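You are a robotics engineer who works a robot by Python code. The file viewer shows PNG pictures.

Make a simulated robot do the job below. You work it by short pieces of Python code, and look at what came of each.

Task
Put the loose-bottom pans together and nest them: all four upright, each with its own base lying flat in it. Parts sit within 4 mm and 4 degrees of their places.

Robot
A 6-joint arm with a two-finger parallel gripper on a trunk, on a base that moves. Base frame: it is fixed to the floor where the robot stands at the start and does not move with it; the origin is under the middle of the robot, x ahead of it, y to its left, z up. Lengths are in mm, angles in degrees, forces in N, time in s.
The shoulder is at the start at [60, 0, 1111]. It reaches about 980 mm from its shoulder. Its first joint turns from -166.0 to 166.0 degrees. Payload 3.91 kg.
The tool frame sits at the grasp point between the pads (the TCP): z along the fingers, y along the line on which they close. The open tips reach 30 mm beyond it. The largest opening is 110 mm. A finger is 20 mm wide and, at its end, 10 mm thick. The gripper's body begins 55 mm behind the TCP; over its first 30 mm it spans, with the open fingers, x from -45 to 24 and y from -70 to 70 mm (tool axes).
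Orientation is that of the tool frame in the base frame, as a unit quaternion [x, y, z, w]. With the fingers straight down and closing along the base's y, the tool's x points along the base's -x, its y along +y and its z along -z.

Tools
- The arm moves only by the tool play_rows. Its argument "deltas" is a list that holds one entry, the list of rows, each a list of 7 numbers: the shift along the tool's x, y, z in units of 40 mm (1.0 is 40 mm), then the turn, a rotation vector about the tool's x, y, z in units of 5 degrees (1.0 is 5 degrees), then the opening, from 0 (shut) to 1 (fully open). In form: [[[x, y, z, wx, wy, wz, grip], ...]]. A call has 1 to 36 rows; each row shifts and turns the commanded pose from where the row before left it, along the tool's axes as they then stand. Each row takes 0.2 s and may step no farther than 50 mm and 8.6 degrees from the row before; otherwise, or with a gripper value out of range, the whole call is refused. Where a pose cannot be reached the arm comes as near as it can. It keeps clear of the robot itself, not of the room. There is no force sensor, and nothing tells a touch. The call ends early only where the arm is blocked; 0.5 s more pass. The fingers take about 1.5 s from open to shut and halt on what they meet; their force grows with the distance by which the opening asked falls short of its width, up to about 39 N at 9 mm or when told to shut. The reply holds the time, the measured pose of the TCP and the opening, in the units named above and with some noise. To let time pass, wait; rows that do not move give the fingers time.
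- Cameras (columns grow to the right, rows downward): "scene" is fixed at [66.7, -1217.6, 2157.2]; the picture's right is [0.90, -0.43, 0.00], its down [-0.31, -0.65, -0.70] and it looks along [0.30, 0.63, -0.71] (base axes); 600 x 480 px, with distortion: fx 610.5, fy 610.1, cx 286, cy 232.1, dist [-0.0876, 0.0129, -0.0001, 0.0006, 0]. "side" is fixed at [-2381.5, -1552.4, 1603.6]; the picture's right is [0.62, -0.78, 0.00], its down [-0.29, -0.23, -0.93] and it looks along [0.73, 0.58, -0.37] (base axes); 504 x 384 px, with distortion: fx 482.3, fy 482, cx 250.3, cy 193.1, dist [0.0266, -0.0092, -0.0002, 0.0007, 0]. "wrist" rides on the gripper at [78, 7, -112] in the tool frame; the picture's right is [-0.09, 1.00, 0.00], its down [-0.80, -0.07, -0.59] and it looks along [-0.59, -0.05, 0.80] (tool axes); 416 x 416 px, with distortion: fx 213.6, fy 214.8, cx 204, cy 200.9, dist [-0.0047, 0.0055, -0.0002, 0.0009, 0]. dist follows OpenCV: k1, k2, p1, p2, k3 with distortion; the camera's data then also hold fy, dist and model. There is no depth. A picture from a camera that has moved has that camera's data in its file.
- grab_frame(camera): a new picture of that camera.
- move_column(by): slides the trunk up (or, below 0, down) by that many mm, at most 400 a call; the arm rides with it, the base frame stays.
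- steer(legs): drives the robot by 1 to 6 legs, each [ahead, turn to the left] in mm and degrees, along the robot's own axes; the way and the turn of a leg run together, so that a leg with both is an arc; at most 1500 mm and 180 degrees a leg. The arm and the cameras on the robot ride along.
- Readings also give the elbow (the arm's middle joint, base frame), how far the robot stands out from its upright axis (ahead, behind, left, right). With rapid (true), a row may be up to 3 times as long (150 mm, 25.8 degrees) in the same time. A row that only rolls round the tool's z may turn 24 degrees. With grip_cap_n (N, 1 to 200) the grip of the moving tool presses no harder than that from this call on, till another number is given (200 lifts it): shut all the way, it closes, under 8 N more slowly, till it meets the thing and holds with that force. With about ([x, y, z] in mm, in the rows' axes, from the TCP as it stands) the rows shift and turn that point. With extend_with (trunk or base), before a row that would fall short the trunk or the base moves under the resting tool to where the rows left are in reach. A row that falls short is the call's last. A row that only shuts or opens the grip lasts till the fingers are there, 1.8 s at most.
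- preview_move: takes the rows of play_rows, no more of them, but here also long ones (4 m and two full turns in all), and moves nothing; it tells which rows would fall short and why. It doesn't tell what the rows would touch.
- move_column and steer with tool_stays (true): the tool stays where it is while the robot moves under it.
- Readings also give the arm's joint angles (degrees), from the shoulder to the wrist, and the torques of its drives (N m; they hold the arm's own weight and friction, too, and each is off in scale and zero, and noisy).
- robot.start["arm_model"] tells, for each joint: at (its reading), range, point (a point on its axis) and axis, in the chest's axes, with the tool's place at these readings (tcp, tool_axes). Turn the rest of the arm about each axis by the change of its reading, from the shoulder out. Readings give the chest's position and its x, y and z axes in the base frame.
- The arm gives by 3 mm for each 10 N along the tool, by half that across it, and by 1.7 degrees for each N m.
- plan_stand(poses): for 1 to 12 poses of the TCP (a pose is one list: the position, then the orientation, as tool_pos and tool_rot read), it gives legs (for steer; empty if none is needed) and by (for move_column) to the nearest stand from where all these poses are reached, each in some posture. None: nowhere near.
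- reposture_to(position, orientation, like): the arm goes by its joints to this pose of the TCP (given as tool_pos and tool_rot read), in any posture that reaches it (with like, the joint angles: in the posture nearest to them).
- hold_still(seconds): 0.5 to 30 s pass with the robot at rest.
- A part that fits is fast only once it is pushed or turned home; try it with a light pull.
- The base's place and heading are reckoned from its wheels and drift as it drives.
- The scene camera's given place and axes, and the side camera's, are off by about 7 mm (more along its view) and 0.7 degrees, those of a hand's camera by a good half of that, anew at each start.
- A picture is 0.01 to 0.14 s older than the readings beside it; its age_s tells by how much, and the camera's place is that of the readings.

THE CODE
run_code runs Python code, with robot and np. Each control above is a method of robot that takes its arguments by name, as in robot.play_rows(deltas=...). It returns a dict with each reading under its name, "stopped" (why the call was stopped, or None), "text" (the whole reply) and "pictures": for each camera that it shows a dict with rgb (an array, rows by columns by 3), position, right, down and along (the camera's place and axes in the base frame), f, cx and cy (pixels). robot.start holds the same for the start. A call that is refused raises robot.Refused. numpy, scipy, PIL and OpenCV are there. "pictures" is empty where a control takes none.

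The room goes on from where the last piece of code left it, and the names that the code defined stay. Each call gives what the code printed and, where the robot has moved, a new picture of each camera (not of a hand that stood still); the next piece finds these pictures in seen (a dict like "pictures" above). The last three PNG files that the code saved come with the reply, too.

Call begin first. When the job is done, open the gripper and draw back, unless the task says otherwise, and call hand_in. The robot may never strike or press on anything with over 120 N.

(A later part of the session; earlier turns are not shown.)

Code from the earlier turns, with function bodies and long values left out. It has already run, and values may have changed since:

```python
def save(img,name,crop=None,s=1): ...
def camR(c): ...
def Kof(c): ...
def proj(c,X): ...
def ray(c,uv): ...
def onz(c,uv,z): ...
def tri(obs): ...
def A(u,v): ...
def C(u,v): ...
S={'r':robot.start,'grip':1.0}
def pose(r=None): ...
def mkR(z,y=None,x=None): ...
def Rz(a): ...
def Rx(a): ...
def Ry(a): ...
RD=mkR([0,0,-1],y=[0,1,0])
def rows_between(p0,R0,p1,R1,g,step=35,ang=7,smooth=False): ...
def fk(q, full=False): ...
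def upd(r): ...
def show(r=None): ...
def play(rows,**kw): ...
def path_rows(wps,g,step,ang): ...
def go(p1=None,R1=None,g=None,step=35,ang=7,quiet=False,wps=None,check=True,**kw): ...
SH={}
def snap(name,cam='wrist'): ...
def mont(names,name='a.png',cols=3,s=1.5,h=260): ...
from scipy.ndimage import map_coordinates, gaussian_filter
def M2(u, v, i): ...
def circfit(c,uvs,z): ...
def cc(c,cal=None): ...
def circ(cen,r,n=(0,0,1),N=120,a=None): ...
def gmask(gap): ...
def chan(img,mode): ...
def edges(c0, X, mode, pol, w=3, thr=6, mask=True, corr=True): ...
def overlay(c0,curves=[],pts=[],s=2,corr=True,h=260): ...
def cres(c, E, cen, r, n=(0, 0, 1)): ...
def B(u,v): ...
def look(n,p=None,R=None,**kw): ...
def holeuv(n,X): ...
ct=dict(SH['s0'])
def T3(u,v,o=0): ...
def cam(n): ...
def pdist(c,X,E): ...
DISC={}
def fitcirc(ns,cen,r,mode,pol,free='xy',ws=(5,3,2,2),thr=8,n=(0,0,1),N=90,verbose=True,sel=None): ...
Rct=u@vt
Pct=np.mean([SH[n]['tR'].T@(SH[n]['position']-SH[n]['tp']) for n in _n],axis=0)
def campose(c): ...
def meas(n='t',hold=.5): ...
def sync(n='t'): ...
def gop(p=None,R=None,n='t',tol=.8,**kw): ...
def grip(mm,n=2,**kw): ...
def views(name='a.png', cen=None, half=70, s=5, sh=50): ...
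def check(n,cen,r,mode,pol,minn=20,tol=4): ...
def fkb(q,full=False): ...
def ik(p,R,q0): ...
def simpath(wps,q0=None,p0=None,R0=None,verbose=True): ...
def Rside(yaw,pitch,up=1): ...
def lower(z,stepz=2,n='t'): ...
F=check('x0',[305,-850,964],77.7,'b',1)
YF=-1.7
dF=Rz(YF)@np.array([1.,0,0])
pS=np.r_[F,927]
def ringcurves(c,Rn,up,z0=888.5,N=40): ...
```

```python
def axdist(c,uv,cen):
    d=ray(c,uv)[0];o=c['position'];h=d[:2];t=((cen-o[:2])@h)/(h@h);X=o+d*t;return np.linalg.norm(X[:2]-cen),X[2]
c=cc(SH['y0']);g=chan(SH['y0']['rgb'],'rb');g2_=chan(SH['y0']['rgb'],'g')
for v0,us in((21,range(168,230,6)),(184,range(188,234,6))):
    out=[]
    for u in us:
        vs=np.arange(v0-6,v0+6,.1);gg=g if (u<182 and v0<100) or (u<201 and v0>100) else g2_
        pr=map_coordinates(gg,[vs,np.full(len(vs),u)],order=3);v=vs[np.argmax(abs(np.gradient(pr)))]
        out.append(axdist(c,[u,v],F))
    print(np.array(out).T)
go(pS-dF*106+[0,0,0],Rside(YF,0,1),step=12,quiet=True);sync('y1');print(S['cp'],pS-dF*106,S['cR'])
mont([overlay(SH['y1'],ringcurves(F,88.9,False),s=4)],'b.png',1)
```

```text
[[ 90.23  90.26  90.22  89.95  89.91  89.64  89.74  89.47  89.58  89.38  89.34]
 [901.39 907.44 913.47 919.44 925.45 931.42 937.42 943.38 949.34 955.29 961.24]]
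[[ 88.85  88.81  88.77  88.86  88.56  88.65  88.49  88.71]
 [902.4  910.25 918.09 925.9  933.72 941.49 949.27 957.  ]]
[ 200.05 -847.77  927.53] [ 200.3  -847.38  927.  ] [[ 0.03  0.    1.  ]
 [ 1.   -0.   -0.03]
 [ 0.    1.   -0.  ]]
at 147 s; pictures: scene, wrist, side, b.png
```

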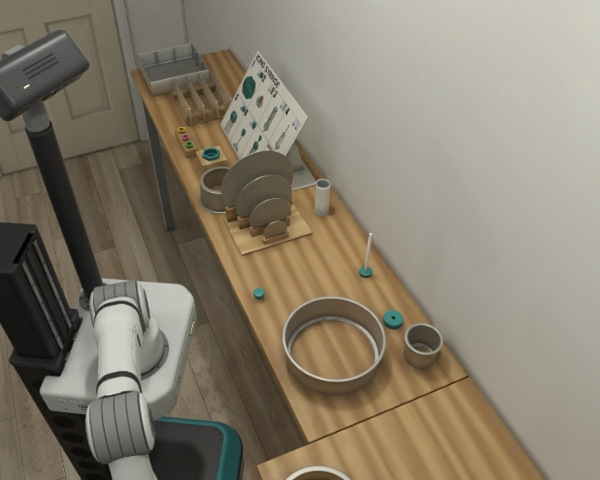

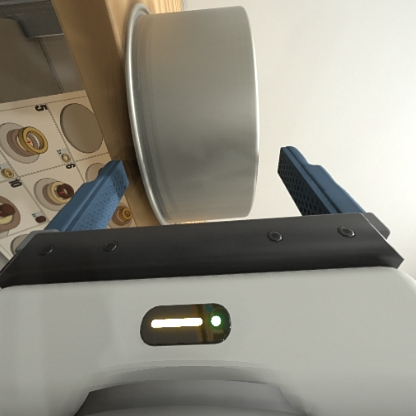

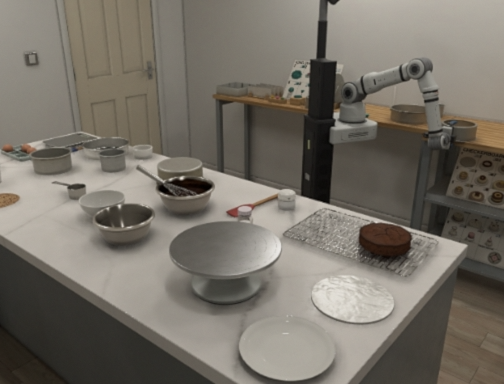

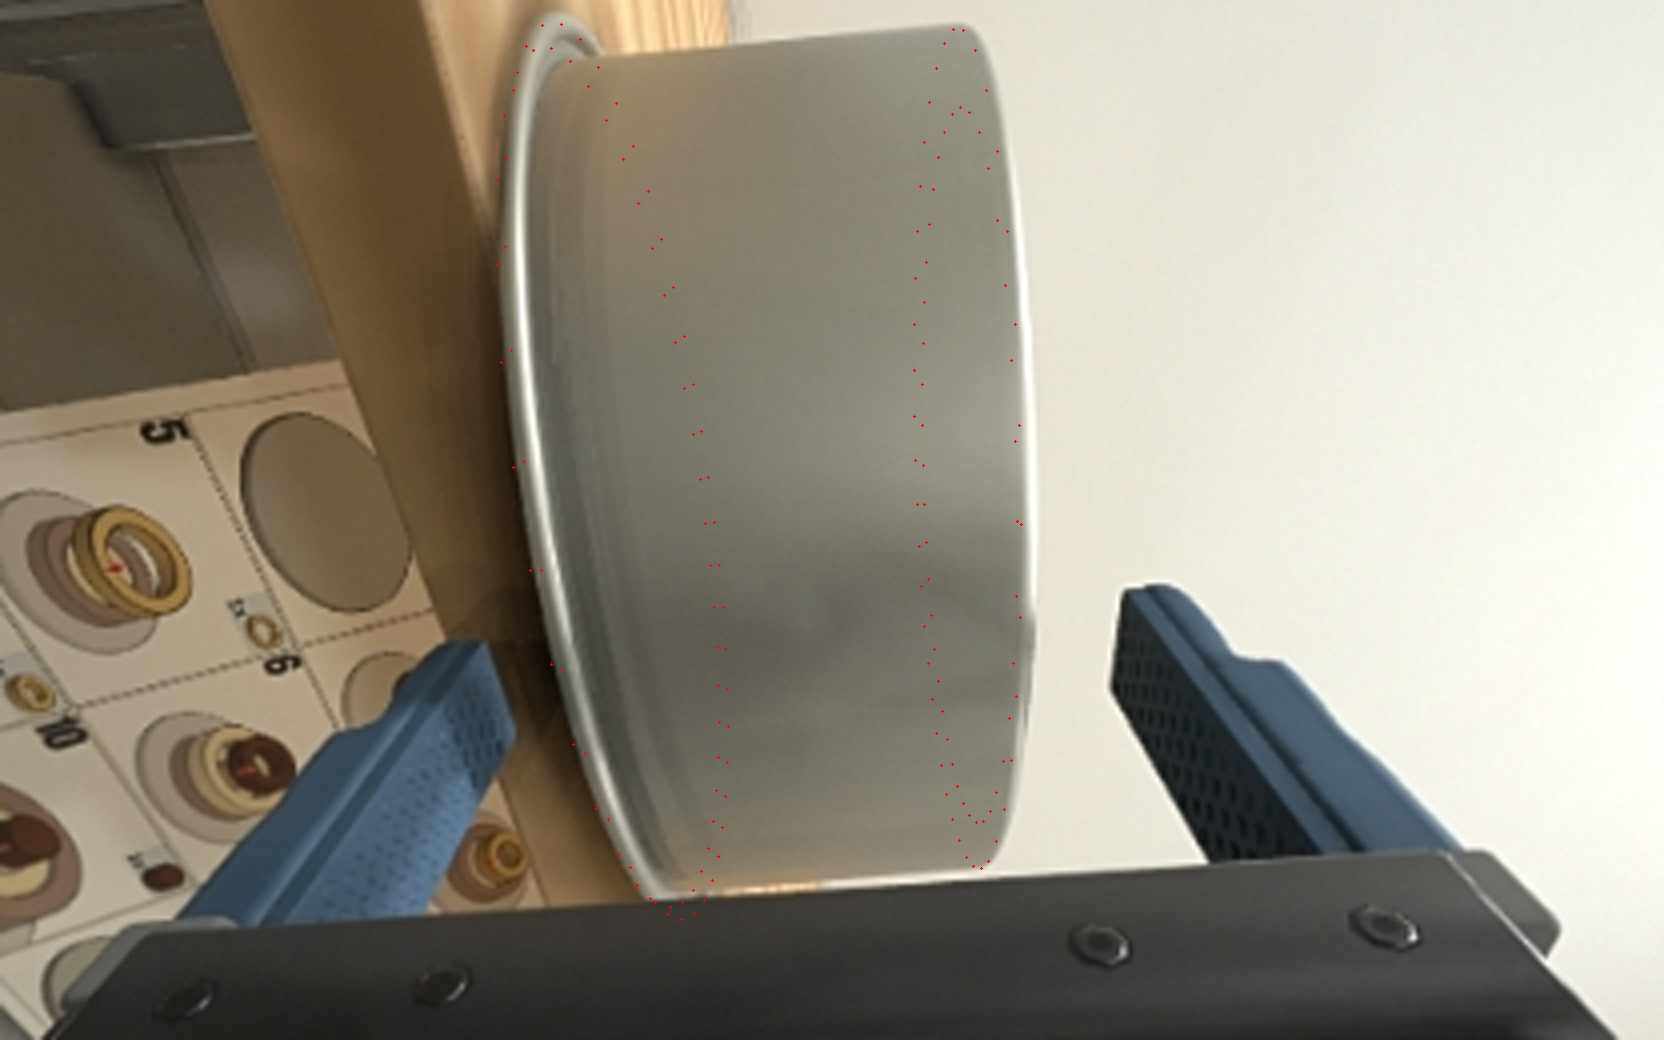

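```python
grip(0);sync('y2');print(S['cp'])
G2=dict(p=S['cp'].copy(),R=S['cR'].copy())
go(S['cp']+[0,0,15],step=5);sync('y3')
mont(['y2','y3'],'b.png',2,2);views()
```

```text
gap 75.8 pos [200.4, -849.2, 928.4] tq [-0.01, -24.45, -0.32, -3.95, 0.15, 0.87, 0.06]
[ 200.07 -849.39  928.16]
t 149.7 pos [ 200.7 -848.   940.5] err [ 0.63  1.39 -2.66] rerr [0.14 0.45 0.17] gap 75.8 q [69.0, 59.1, 0.0, 103.2, 82.4, 92.0, -72.2] stop None
at 150 s; pictures: scene, wrist, side, b.png, a.png
```

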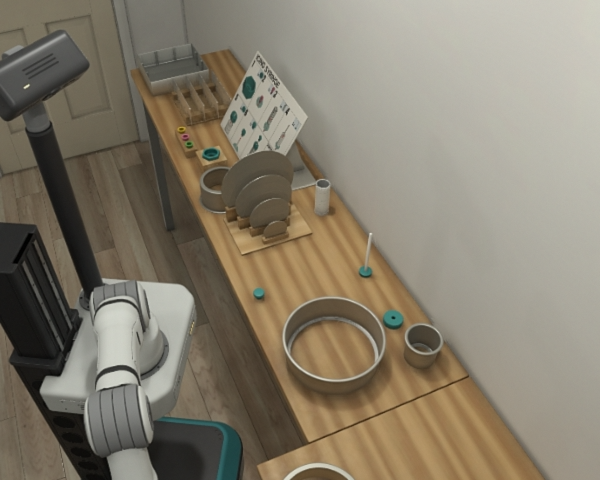

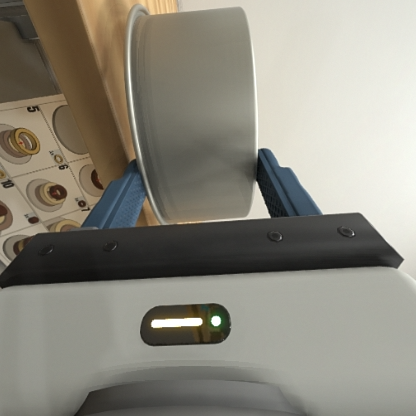

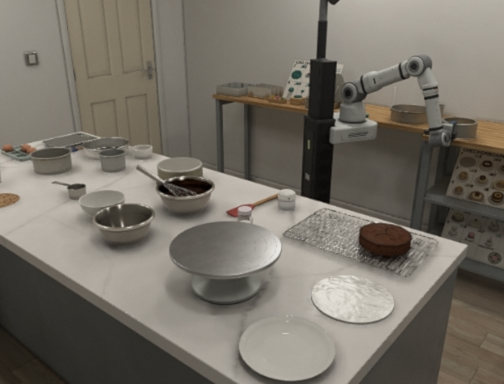

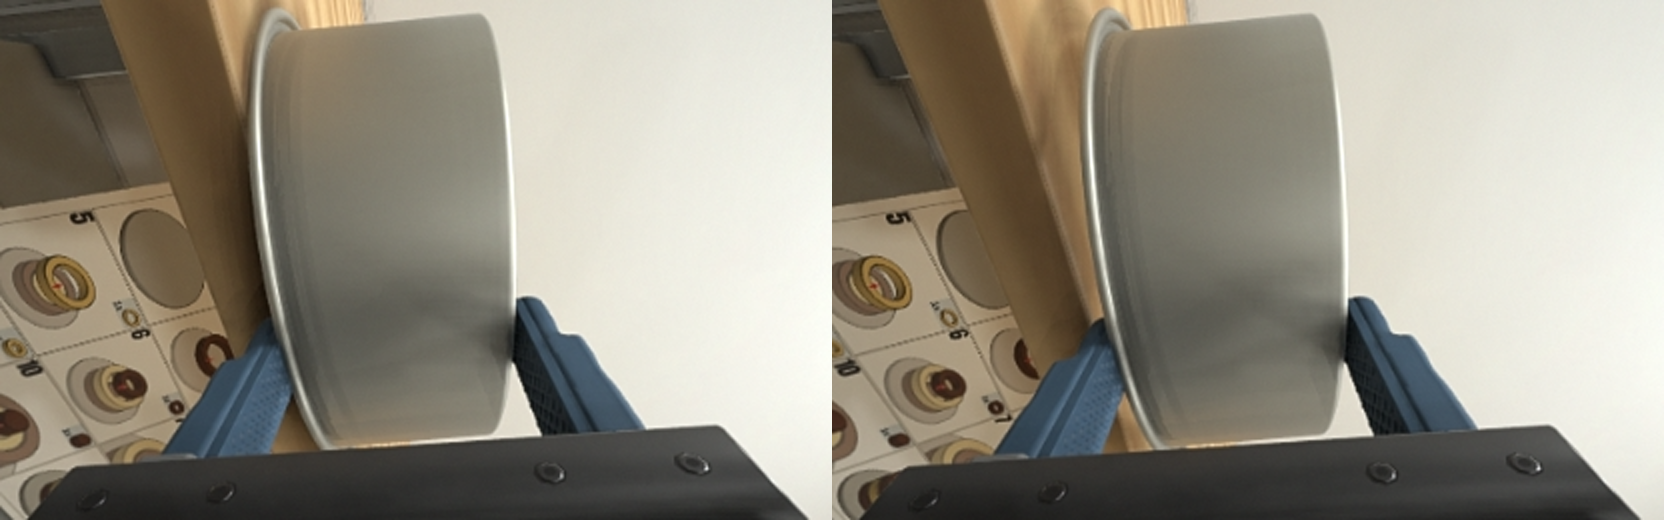

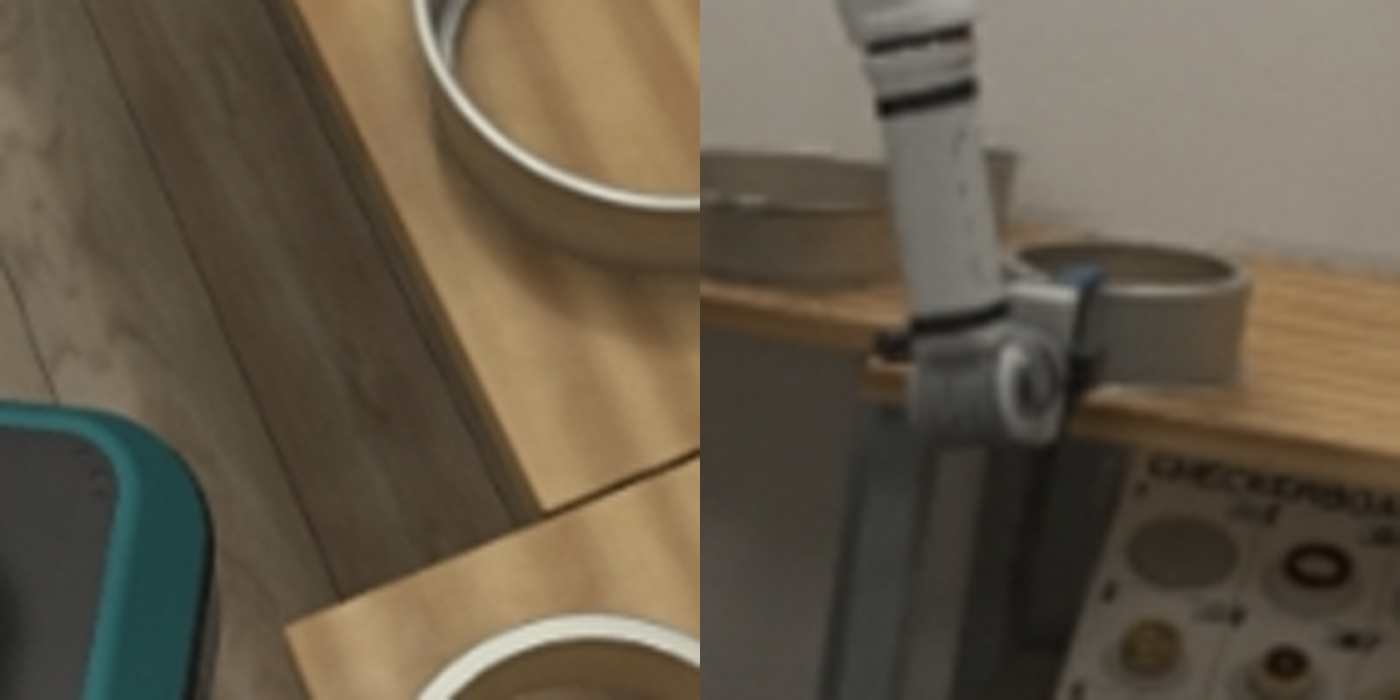

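```python
def sidepath(p0,p1,a0,a1,up,n=9):
    p0=np.array(p0,float);p1=np.array(p1,float)
    return [(p0+(p1-p0)*t,Rside(a0[0]+(a1[0]-a0[0])*t,a0[1]+(a1[1]-a0[1])*t,up)) for t in np.linspace(0,1,n+1)[1:]]
pH=[340,-840,1150]
go([225,-848,1030],Rside(YF,0,1),step=15,quiet=True)
go(wps=sidepath([225,-848,1030],pH,(YF,0),(40,90),1,n=10),ang=6);sync('y4')
go(wps=[(pH,Rside(-50,90,1)),(pH,Rside(40,90,-1))],ang=8);sync('y5')
mont(['y4','y5'],'b.png',2,2);views()
```

```text
t 156.3 pos [ 339.6 -842.7 1151.7] err [-0.4 -2.7  1.7] rerr [-0.35 -0.47 -0.31] gap 75.8 q [32.4, 25.4, 0.0, 85.8, 0.4, 68.3, -12.7] stop None
t 162.2 pos [ 340.8 -838.7 1149. ] err [ 0.8  1.3 -1. ] rerr [-0.06  0.15 -0.05] gap 75.8 q [32.0, 25.8, 0.0, 85.7, -0.1, 68.6, 167.7] stop None
at 163 s; pictures: scene, wrist, side, b.png, a.png
```

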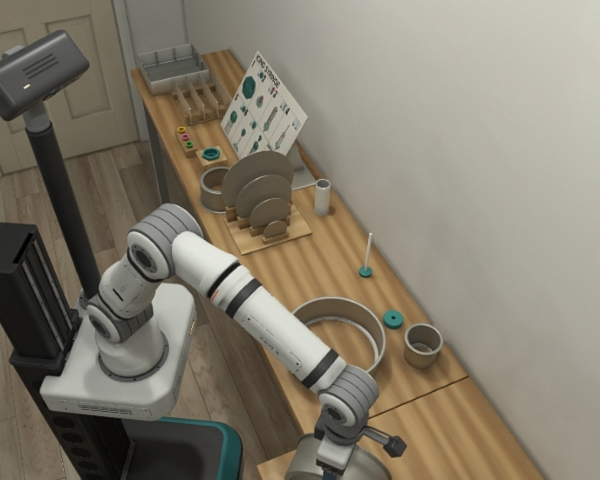

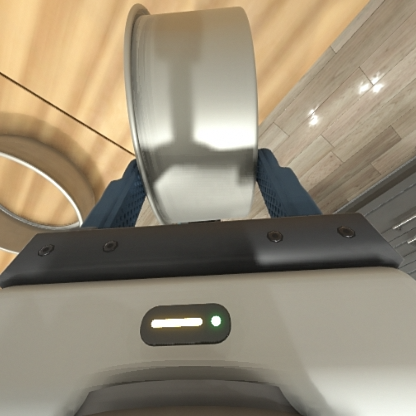

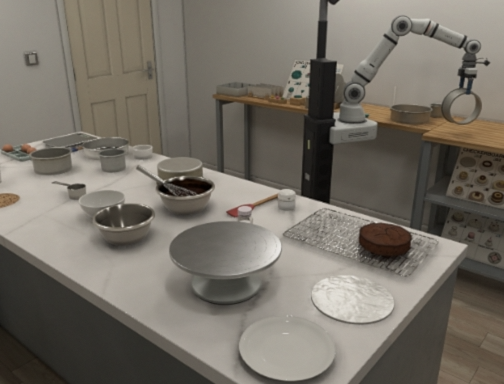

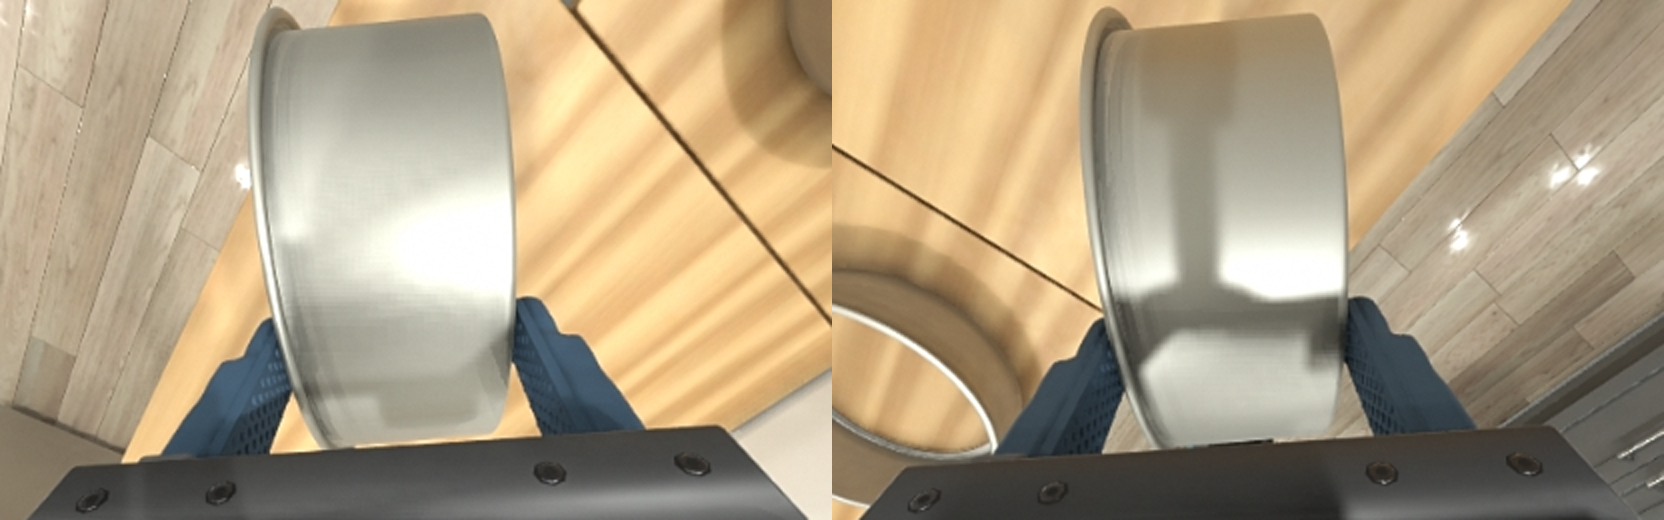

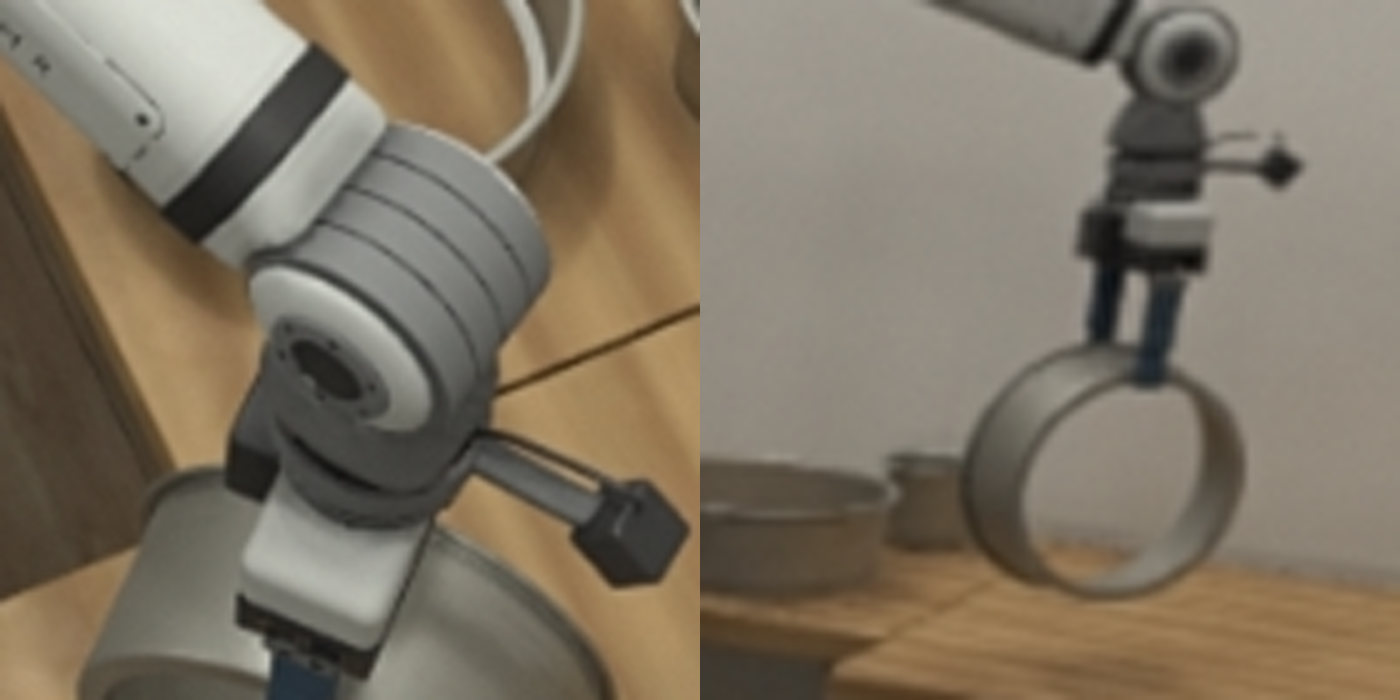

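```python
go(wps=sidepath(pH,[225,-848,1030],(40,90),(YF,0),-1,n=10),ang=6);sync()
go([199.5,-848,975],Rside(YF,0,-1),step=15,quiet=True);sync()
go([199.5,-848,940],Rside(YF,0,-1),step=10,quiet=True);sync('y6');print(S['cp'],S['cR'])
cF=(S['cp']+S['cR'][:,2]*106.2)
mont([overlay(SH['y6'],ringcurves(cF[:2],88.9,True,z0=cF[2]-38.1)+[np.array([[243.5+.03*(y+688),y,889] for y in range(-1000,-688,10)])],s=4)],'b.png',1);views()
```

```text
t 167.1 pos [ 224.3 -848.  1028. ] err [-0.7  0.  -2. ] rerr [ 0.17 -0.17 -0.19] gap 75.8 q [66.5, 47.8, 0.0, 108.3, 85.6, 92.1, 113.9] stop None
[ 198.91 -847.56  940.37] [[-0.03 -0.    1.  ]
 [-1.   -0.   -0.03]
 [ 0.   -1.   -0.  ]]
at 171 s; pictures: scene, wrist, side, b.png, a.png
```

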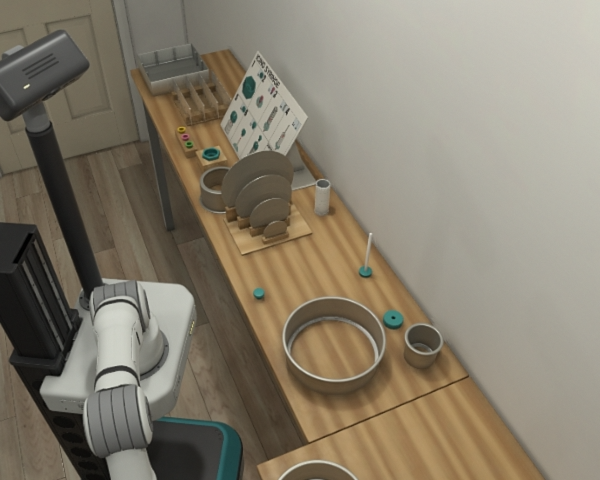

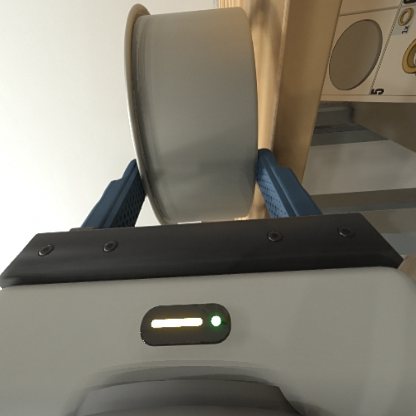

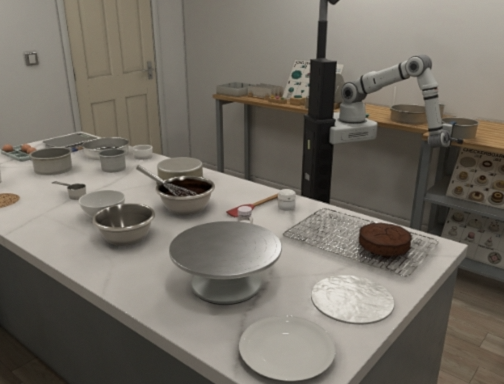

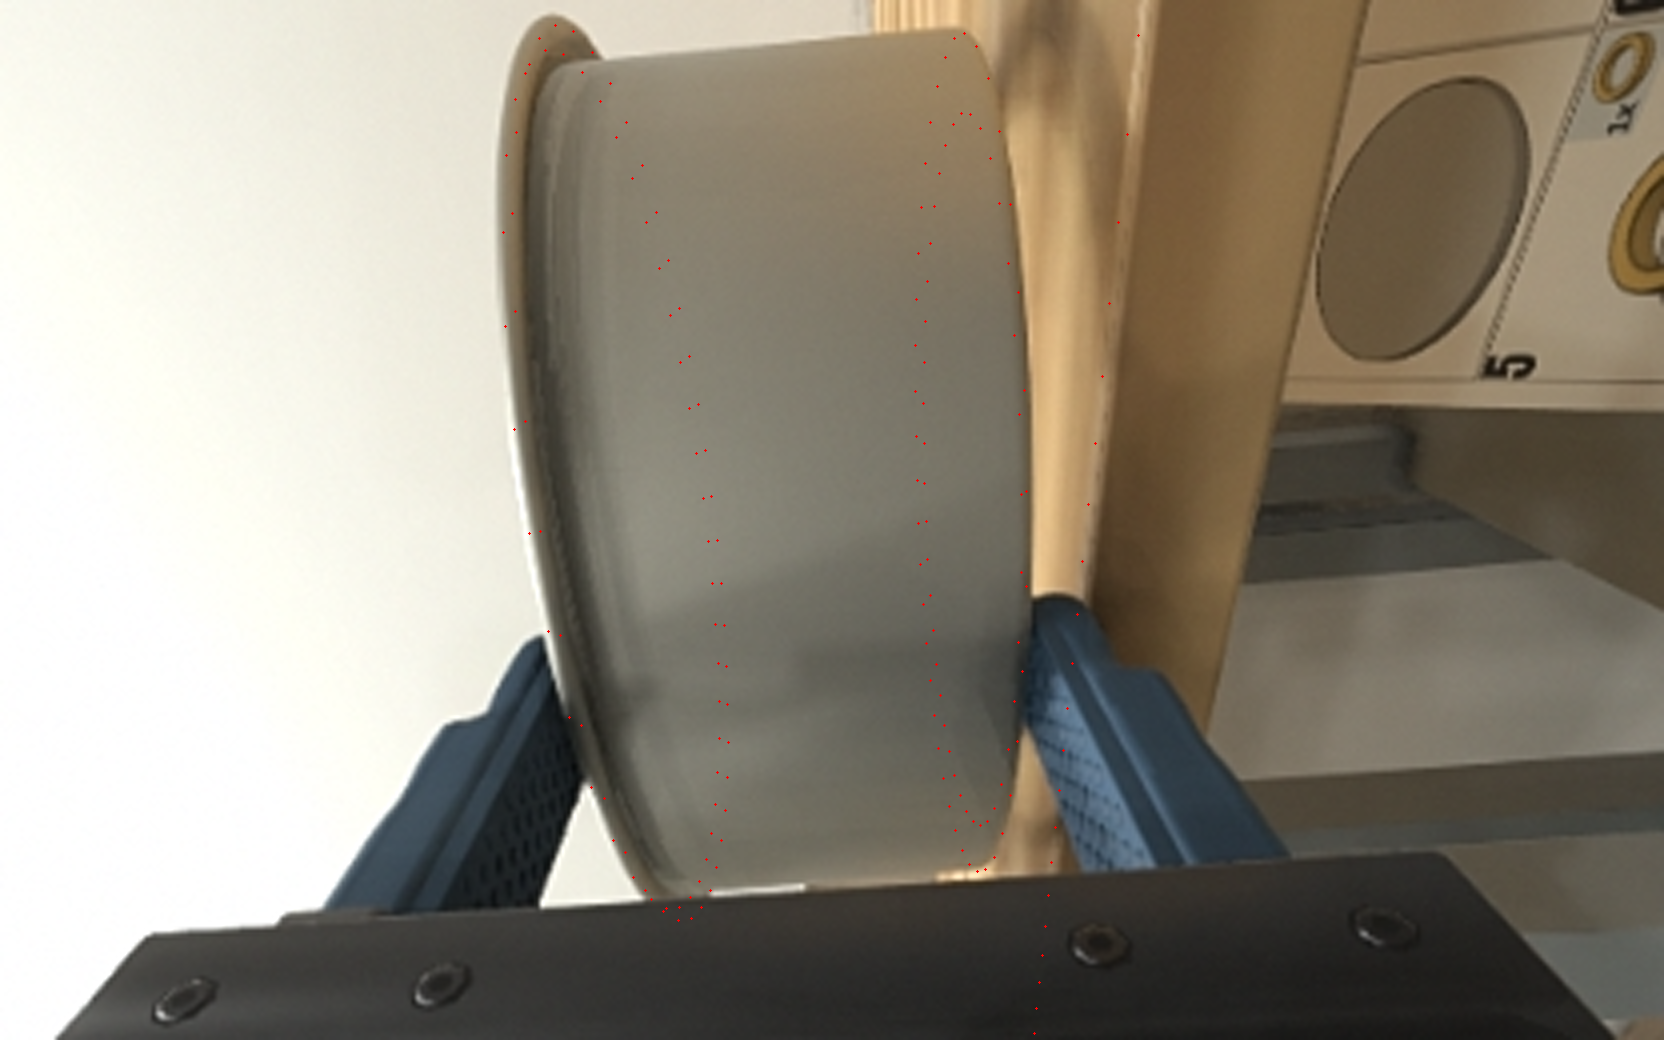

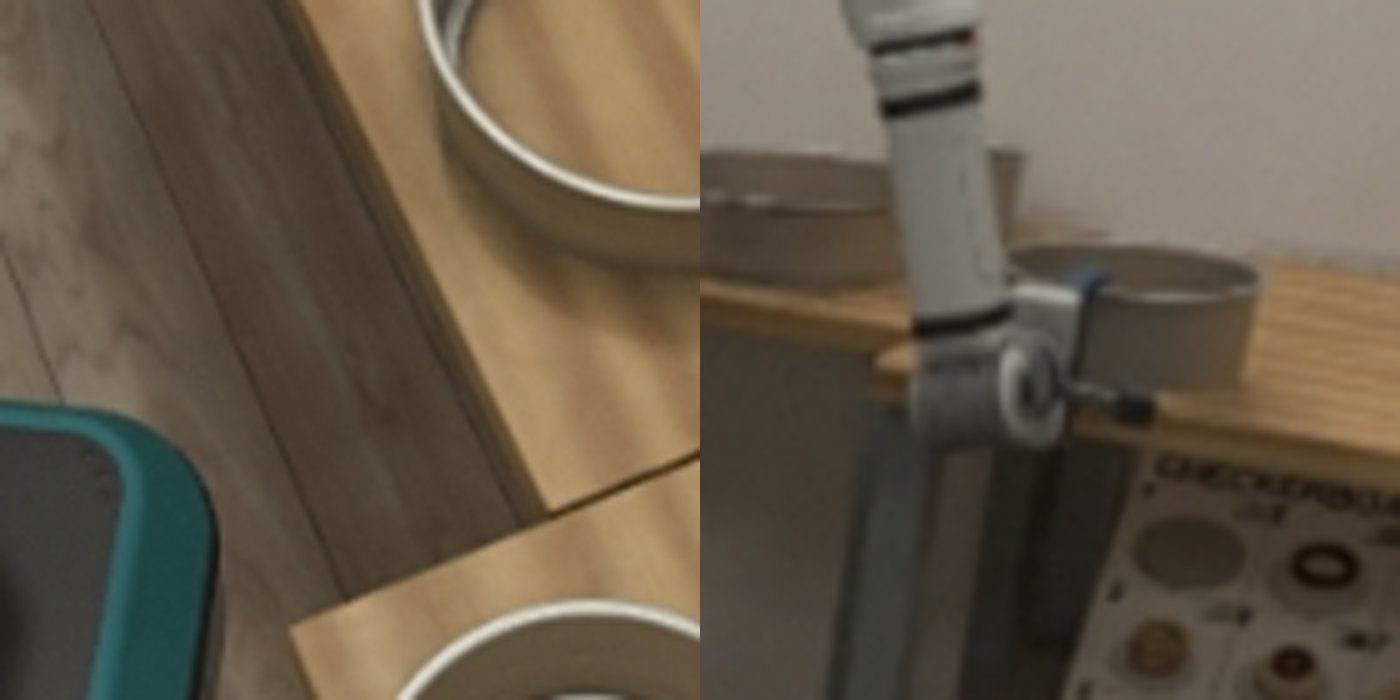

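```python
go(S['cp']-[0,0,8],step=4,quiet=True)
lower(927.5,stepz=1.7)
grip(110);sync('y7')
go(S['cp']-dF*60,step=15,quiet=True)
go([140,-848,1040],quiet=True)
go(wps=sidepath([140,-848,1040],[300,-850,1130],(YF,0),(90,90),-1,n=10),ang=8);sync('y8')
F=check('y8',[305,-851,963],95.8,'b',-1)
mont([overlay(SH['y7']),overlay(SH['y8'],[circ([*F,963],95.8,N=30)])],'b.png',2)
```

```text
930.7 [ 198.57 -847.22  930.75] [-0.13, -26.18, -0.28, -4.14, 0.39, 1.69, 0.01]
929.0 [ 199.14 -846.65  928.68] [-0.21, -26.14, -0.3, -4.03, 0.42, 1.68, -0.02]
927.5 [ 199.25 -846.87  927.8 ] [-0.33, -25.06, -0.27, -3.86, 0.19, 1.19, -0.11]
gap 109.9 pos [199.3, -847.3, 928.4] tq [-0.35, -25.28, -0.4, -3.88, 0.25, 1.14, 0.02]
t 183.6 pos [ 299.4 -851.3 1130.6] err [-0.6 -1.3  0.6] rerr [ 0.11 -0.11  0.23] gap 109.9 q [36.4, 25.5, 0.0, 89.1, 0.1, 65.5, 112.9] stop None
check [ 303.13 -850.95  963.     95.8 ] good 74 of 88
at 184 s; pictures: scene, wrist, side, b.png
```

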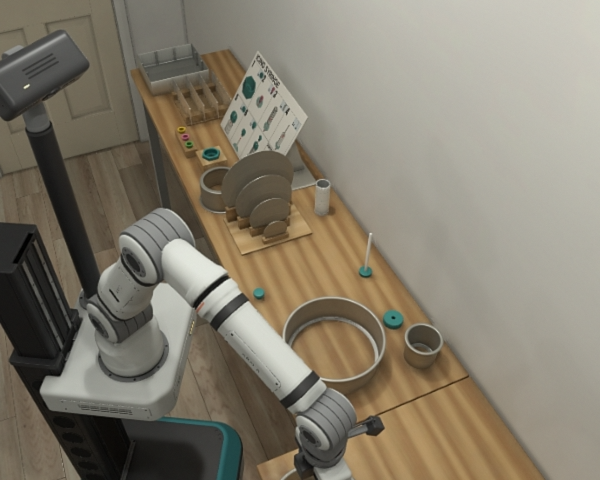

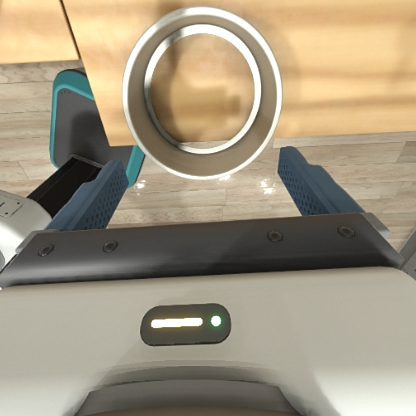

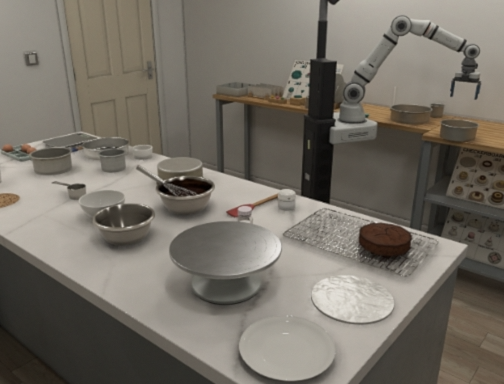

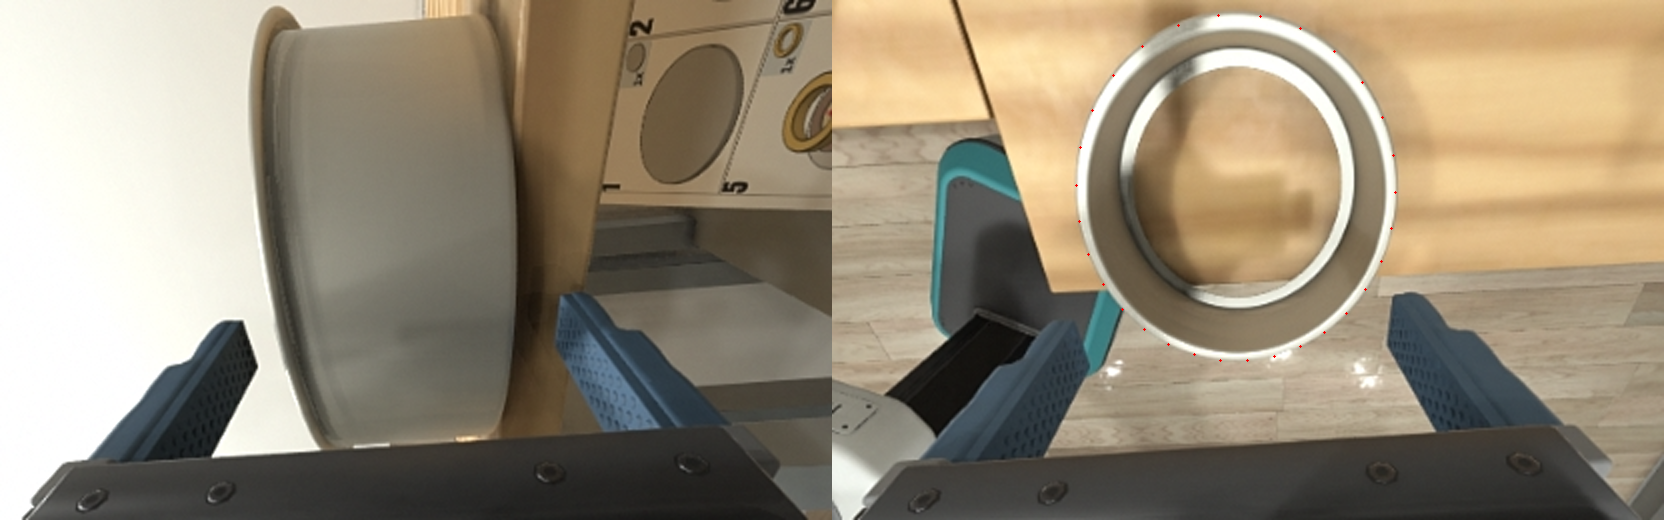

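```python
ct['position']=Pct;ct['right'],ct['down'],ct['along']=Rct
def onx(uv,x):
    c=cc(ct);d=ray(c,uv)[0];t=(x-c['position'][0])/d[0];return c['position']+d*t
for uv in[(1124,590),(1165,586),(1200,610),(1235,657),(1280,662),(1330,730),(1400,800),(1460,852),(1340,858)]: print(onx(np.array(uv)/4-.375,10),end=' ')
print()
# gap 12.3 picture (3x)
for uv in[(633,460),(660,457),(676,475),(682,514),(703,517),(714,570),(737,658),(637,662)]: print(onx(T3(*uv),10),end=' ')
print()
for uv in[(486,642),(445,647),(410,690),(375,727),(340,735),(270,820),(190,910),(280,918)]: print(onx(np.array(uv)/4-.375,10),end=' ')
```

```text
[10.   55.18 28.43] [10.   62.05 28.7 ] [10.   64.16 18.49] [10.   63.27  2.34] [10.   68.51 -0.11] [ 10.    66.81 -18.07] [ 10.    67.29 -32.78] [ 10.    68.31 -41.8 ] [ 10.    56.64 -41.51] 
[10.    8.04 28.14] [10.   14.2  28.58] [10.   17.   18.63] [10.   16.7   1.35] [10.   20.52 -0.44] [ 10.    20.22 -18.63] [ 10.    20.49 -40.85] [ 10.     6.54 -40.29] 
[ 10.   -54.51  28.48] [ 10.  -61.6  27.8] [ 10.   -61.89  12.49] [ 10.   -62.91   1.32] [ 10.   -67.56  -0.27] [ 10.   -67.36 -20.91] [ 10.   -67.92 -37.49] [ 10.   -56.19 -39.85]
at 184 s; pictures: none, as the robot has not moved
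```

```python
go([400,-600,1230],Rz(-90)@RD,ang=8,quiet=True)
go([520,-250,1230],Rz(0)@RD,ang=8,quiet=True)
gop([560,-130,1220],Rz(70)@RD,n='r0',ang=8,tol=3)
gop([540,-70,1230],Rz(0)@RD,n='r1',ang=8,tol=3)
gop([510,130,1220],Rz(0)@RD,n='r2',ang=8,tol=3)
gop([540,110,1230],Rz(-90)@RD,n='r3',ang=8,tol=3)
R3c=fitcirc(['r2','r3'],[481,143,965],52.2,'b',1,'xyz')[:2]
nD=np.array([np.sin(np.radians(1.8)),np.cos(np.radians(1.8)),0])
DR={1:111.4,2:86.0,3:60.6,4:35.3}
DC={k:DISC[k][:3]+[3.6,2.3,0] for k in DISC}
mont([overlay(SH[n],[circ(DC[k],DR[k],nD,N=60) for k in DC]) for n in ['r0','r1','r2','r3']],'a.png',2)
```

```text
at [ 558.35 -129.   1221.81] e [-1.65  1.    1.81] a [ 0.05  0.01 -0.12] gap 109.9 q [-53.9, 17.3, 0.0, 86.8, 0.0, 75.8, -46.3]
at [ 540.04  -70.77 1231.37] e [ 0.04 -0.77  1.37] a [0.16 0.13 0.18] gap 109.9 q [-60.4, 18.7, 0.0, 83.5, 0.2, 77.9, 29.8]
at [ 509.34  130.61 1219.05] e [-0.66  0.61 -0.95] a [-0.14  0.1   0.13] gap 109.9 q [-77.8, 35.8, 0.0, 58.1, 0.1, 86.2, 47.2]
at [ 540.41  110.39 1231.19] e [0.41 0.39 1.19] a [ 0.11 -0.02 -0.21] gap 109.9 q [-74.5, 36.9, 0.0, 54.6, 0.1, 88.3, 134.3]
['r2', 'r3'] [480.36 143.16 963.47  52.2 ] n 180 med 0.16
at 204 s; pictures: scene, wrist, side, a.png
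```

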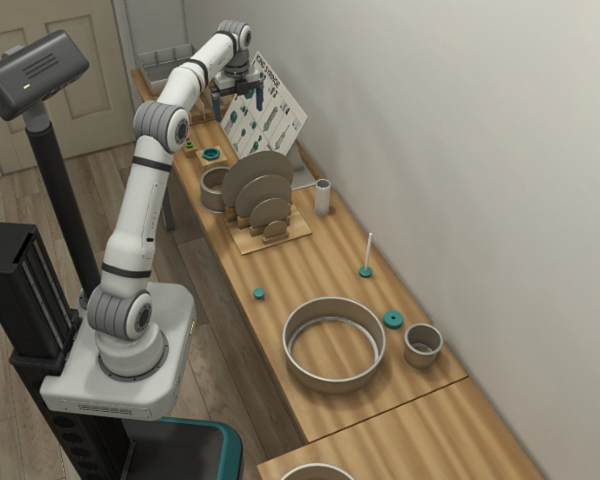

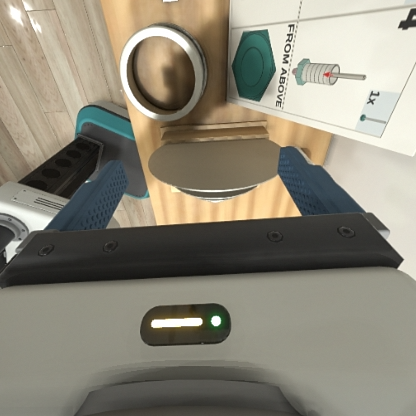

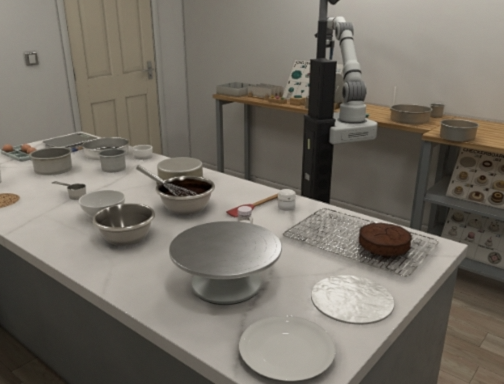

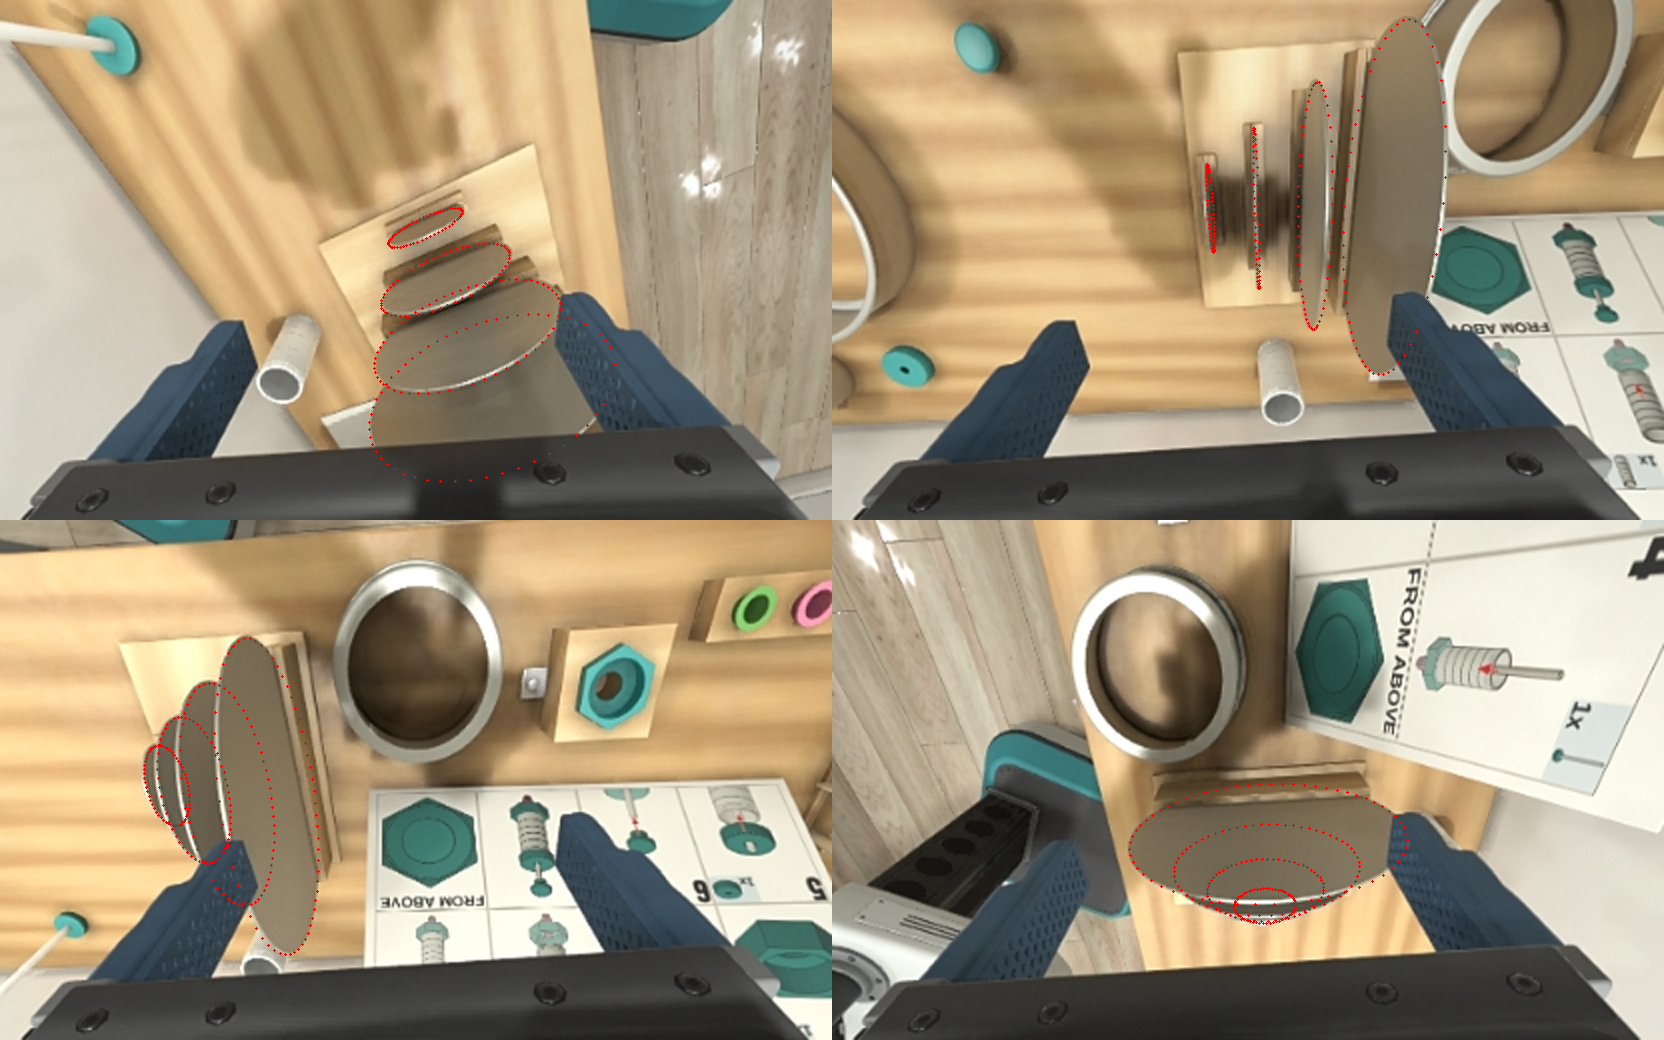

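```python
for k in DC:
    print(k,DC[k]);x=fitcirc(['r0','r1','r2','r3'],DC[k],DR[k],'rb',1,'xyz',ws=(2,1.5),thr=14,n=nD,N=150)
RN={1:114.3,2:88.9,3:63.5,4:38.1}
def ringclear(X,Rn):
    # signed clearance of points (ring frame, z up from table) to wall, bead, ledge and table
    r=np.hypot(X[:,0],X[:,1]);h=X[:,2]
    def box(r0,r1,h0,h1):
        dx=np.maximum(r0-r,r-r1);dy=np.maximum(h0-h,h-h1)
        return np.where((dx<0)&(dy<0),np.maximum(dx,dy),np.hypot(np.maximum(dx,0),np.maximum(dy,0)))
    ri=Rn-1.3+.8*np.clip(h,0,76)/76
    return np.minimum(box(ri,ri+1.3,0,74),box(Rn-.5,Rn+7,71,76.2)),np.minimum(box(Rn-11.2,Rn,0,1.5),h)
def boxpts(x,y,z,d=2.):
    g=[np.linspace(a,b,max(2,int(abs(b-a)/d)+1)) for a,b in(x,y,z)];G=np.stack(np.meshgrid(*g,indexing='ij'),-1)
    m=np.ones(G.shape[:3],bool);m[1:-1,1:-1,1:-1]=False;return G[m]
def handpts(gap):
    f=[boxpts((-10,10),(sg*gap/2,sg*(gap/2+t)),z) for sg in(-1,1) for t,z in((10,(0,30)),(14,(-55,0)))]
    return np.vstack(f),boxpts((-45,24),(-70,70),(-85,-55),4)
def inspose(k,th,ov,d,hlow):
    # ring frame: +x is the low side
    R=Rside(0,th,-1);C_=np.array([d,0,hlow+DR[k]*np.sin(np.radians(th))+.8*np.cos(np.radians(th))])
    return C_-R[:,2]*(DR[k]+30-ov),R,C_
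for k,ov,ths in((1,24,(23,25,27,29)),(2,22,(28,30,32,34)),(3,18,(35,38,41,44)),(4,14,(48,51,54,57))):
    for th in ths:
        R=Rside(0,th,-1)
        for d in np.arange(0,25,.25):
            p,R,C_=inspose(k,th,ov,d,2.)
            if ringclear(circ(C_,DR[k],R[:,1],N=360),RN[k])[0].min()<0:break
        out=[]
        for gap in(2,10):
            f,b=handpts(gap);out+=[ringclear(f@R.T+p,RN[k])[0].min()]
        out+=[min(a.min() for a in ringclear(b@R.T+p,RN[k]))]
        print(k,th,'dmax',d,'low edge past ledge by %.1f'%(d+DR[k]*np.cos(np.radians(th))-RN[k]+11.2),'finger clr',np.array(out),'tcp',p)
```

```text
1 [ 557.71   31.88 1008.12]
['r0', 'r1', 'r2', 'r3'] [ 556.8    32.37 1008.62  111.4 ] n 33 med 0.09
2 [556.73 -12.53 982.24]
['r0', 'r1', 'r2', 'r3'] [555.59 -18.6  978.31  86.  ] n 36 med 0.21
3 [555.33 -54.98 957.03]
['r0', 'r1', 'r2', 'r3'] [554.12 -54.67 960.74  60.6 ] n 75 med 0.23
4 [554.36 -94.62 931.83]
['r0', 'r1', 'r2', 'r3'] [553.33 -97.49 930.84  35.3 ] n 109 med 0.12
1 23 dmax 8.25 low edge past ledge by 7.7 finger clr [ 4.96  0.97 41.47] tcp [-99.82   0.    92.14]
1 25 dmax 9.0 low edge past ledge by 6.9 finger clr [12.79  8.8  43.17] tcp [-97.4    0.    99.42]
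1 27 dmax 9.75 low edge past ledge by 5.9 finger clr [20.47 16.47 45.24] tcp [-94.85   0.   106.59]
1 29 dmax 10.5 low edge past ledge by 4.8 finger clr [27.97 23.98 47.68] tcp [-92.18   0.   113.62]
2 28 dmax 8.5 low edge past ledge by 6.7 finger clr [ 1.1  -1.94 41.31] tcp [-74.5    0.    87.21]
2 30 dmax 9.25 low edge past ledge by 6.0 finger clr [ 7.16  3.22 42.68] tcp [-72.16   0.    92.69]
2 32 dmax 9.75 low edge past ledge by 5.0 finger clr [13.    9.01 44.63] tcp [-69.97   0.    98.06]
2 34 dmax 10.5 low edge past ledge by 4.1 finger clr [18.85 14.86 46.56] tcp [-67.43   0.   103.32]
3 35 dmax 8.75 low edge past ledge by 6.1 finger clr [-2.08 -2.08 40.44] tcp [-50.72   0.    79.06]
3 38 dmax 9.5 low edge past ledge by 5.0 finger clr [ 0.58 -2.   42.26] tcp [-47.71   0.    84.64]
3 41 dmax 10.25 low edge past ledge by 3.7 finger clr [ 6.95  2.98 44.48] tcp [-44.54   0.    89.99]
3 44 dmax 11.0 low edge past ledge by 2.3 finger clr [13.08  9.11 47.07] tcp [-41.22   0.    95.1 ]
4 48 dmax 8.5 low edge past ledge by 5.2 finger clr [-2.06 -2.06 35.24] tcp [-25.83   0.    66.89]
4 51 dmax 8.75 low edge past ledge by 4.1 finger clr [-2.24 -2.24 36.48] tcp [-23.53   0.    69.8 ]
4 54 dmax 9.25 low edge past ledge by 3.1 finger clr [-2.6  -2.6  37.81] tcp [-20.9    0.    72.53]
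4 57 dmax 9.5 low edge past ledge by 1.8 finger clr [-0.31 -2.26 39.53] tcp [-18.44   0.    75.06]
at 204 s; pictures: none, as the robot has not moved
```

```python
DC={1:np.array([556.8,32.3,1007.8]),2:np.array([555.6,-12.3,982.3]),3:np.array([554.3,-54.7,956.9]),4:np.array([553.3,-94.4,931.6])}
RP=Rz(-1.8)@RD
OV={1:24,2:22,3:18,4:14}
def pickp(k): return DC[k]+[0,0,DR[k]+30-OV[k]]
go([540,60,1230],RP,g=30/110,ang=8,quiet=True);sync()
go(pickp(1)+[0,0,45],RP,quiet=True);sync('p0');print(S['cp']-pickp(1))
mont([overlay(SH['p0'],[circ(DC[k],DR[k],nD,N=60) for k in DC],s=4)],'b.png',1);views()
```

```text
[ 0.44 -1.34 44.86]
at 208 s; pictures: scene, wrist, side, b.png, a.png
```

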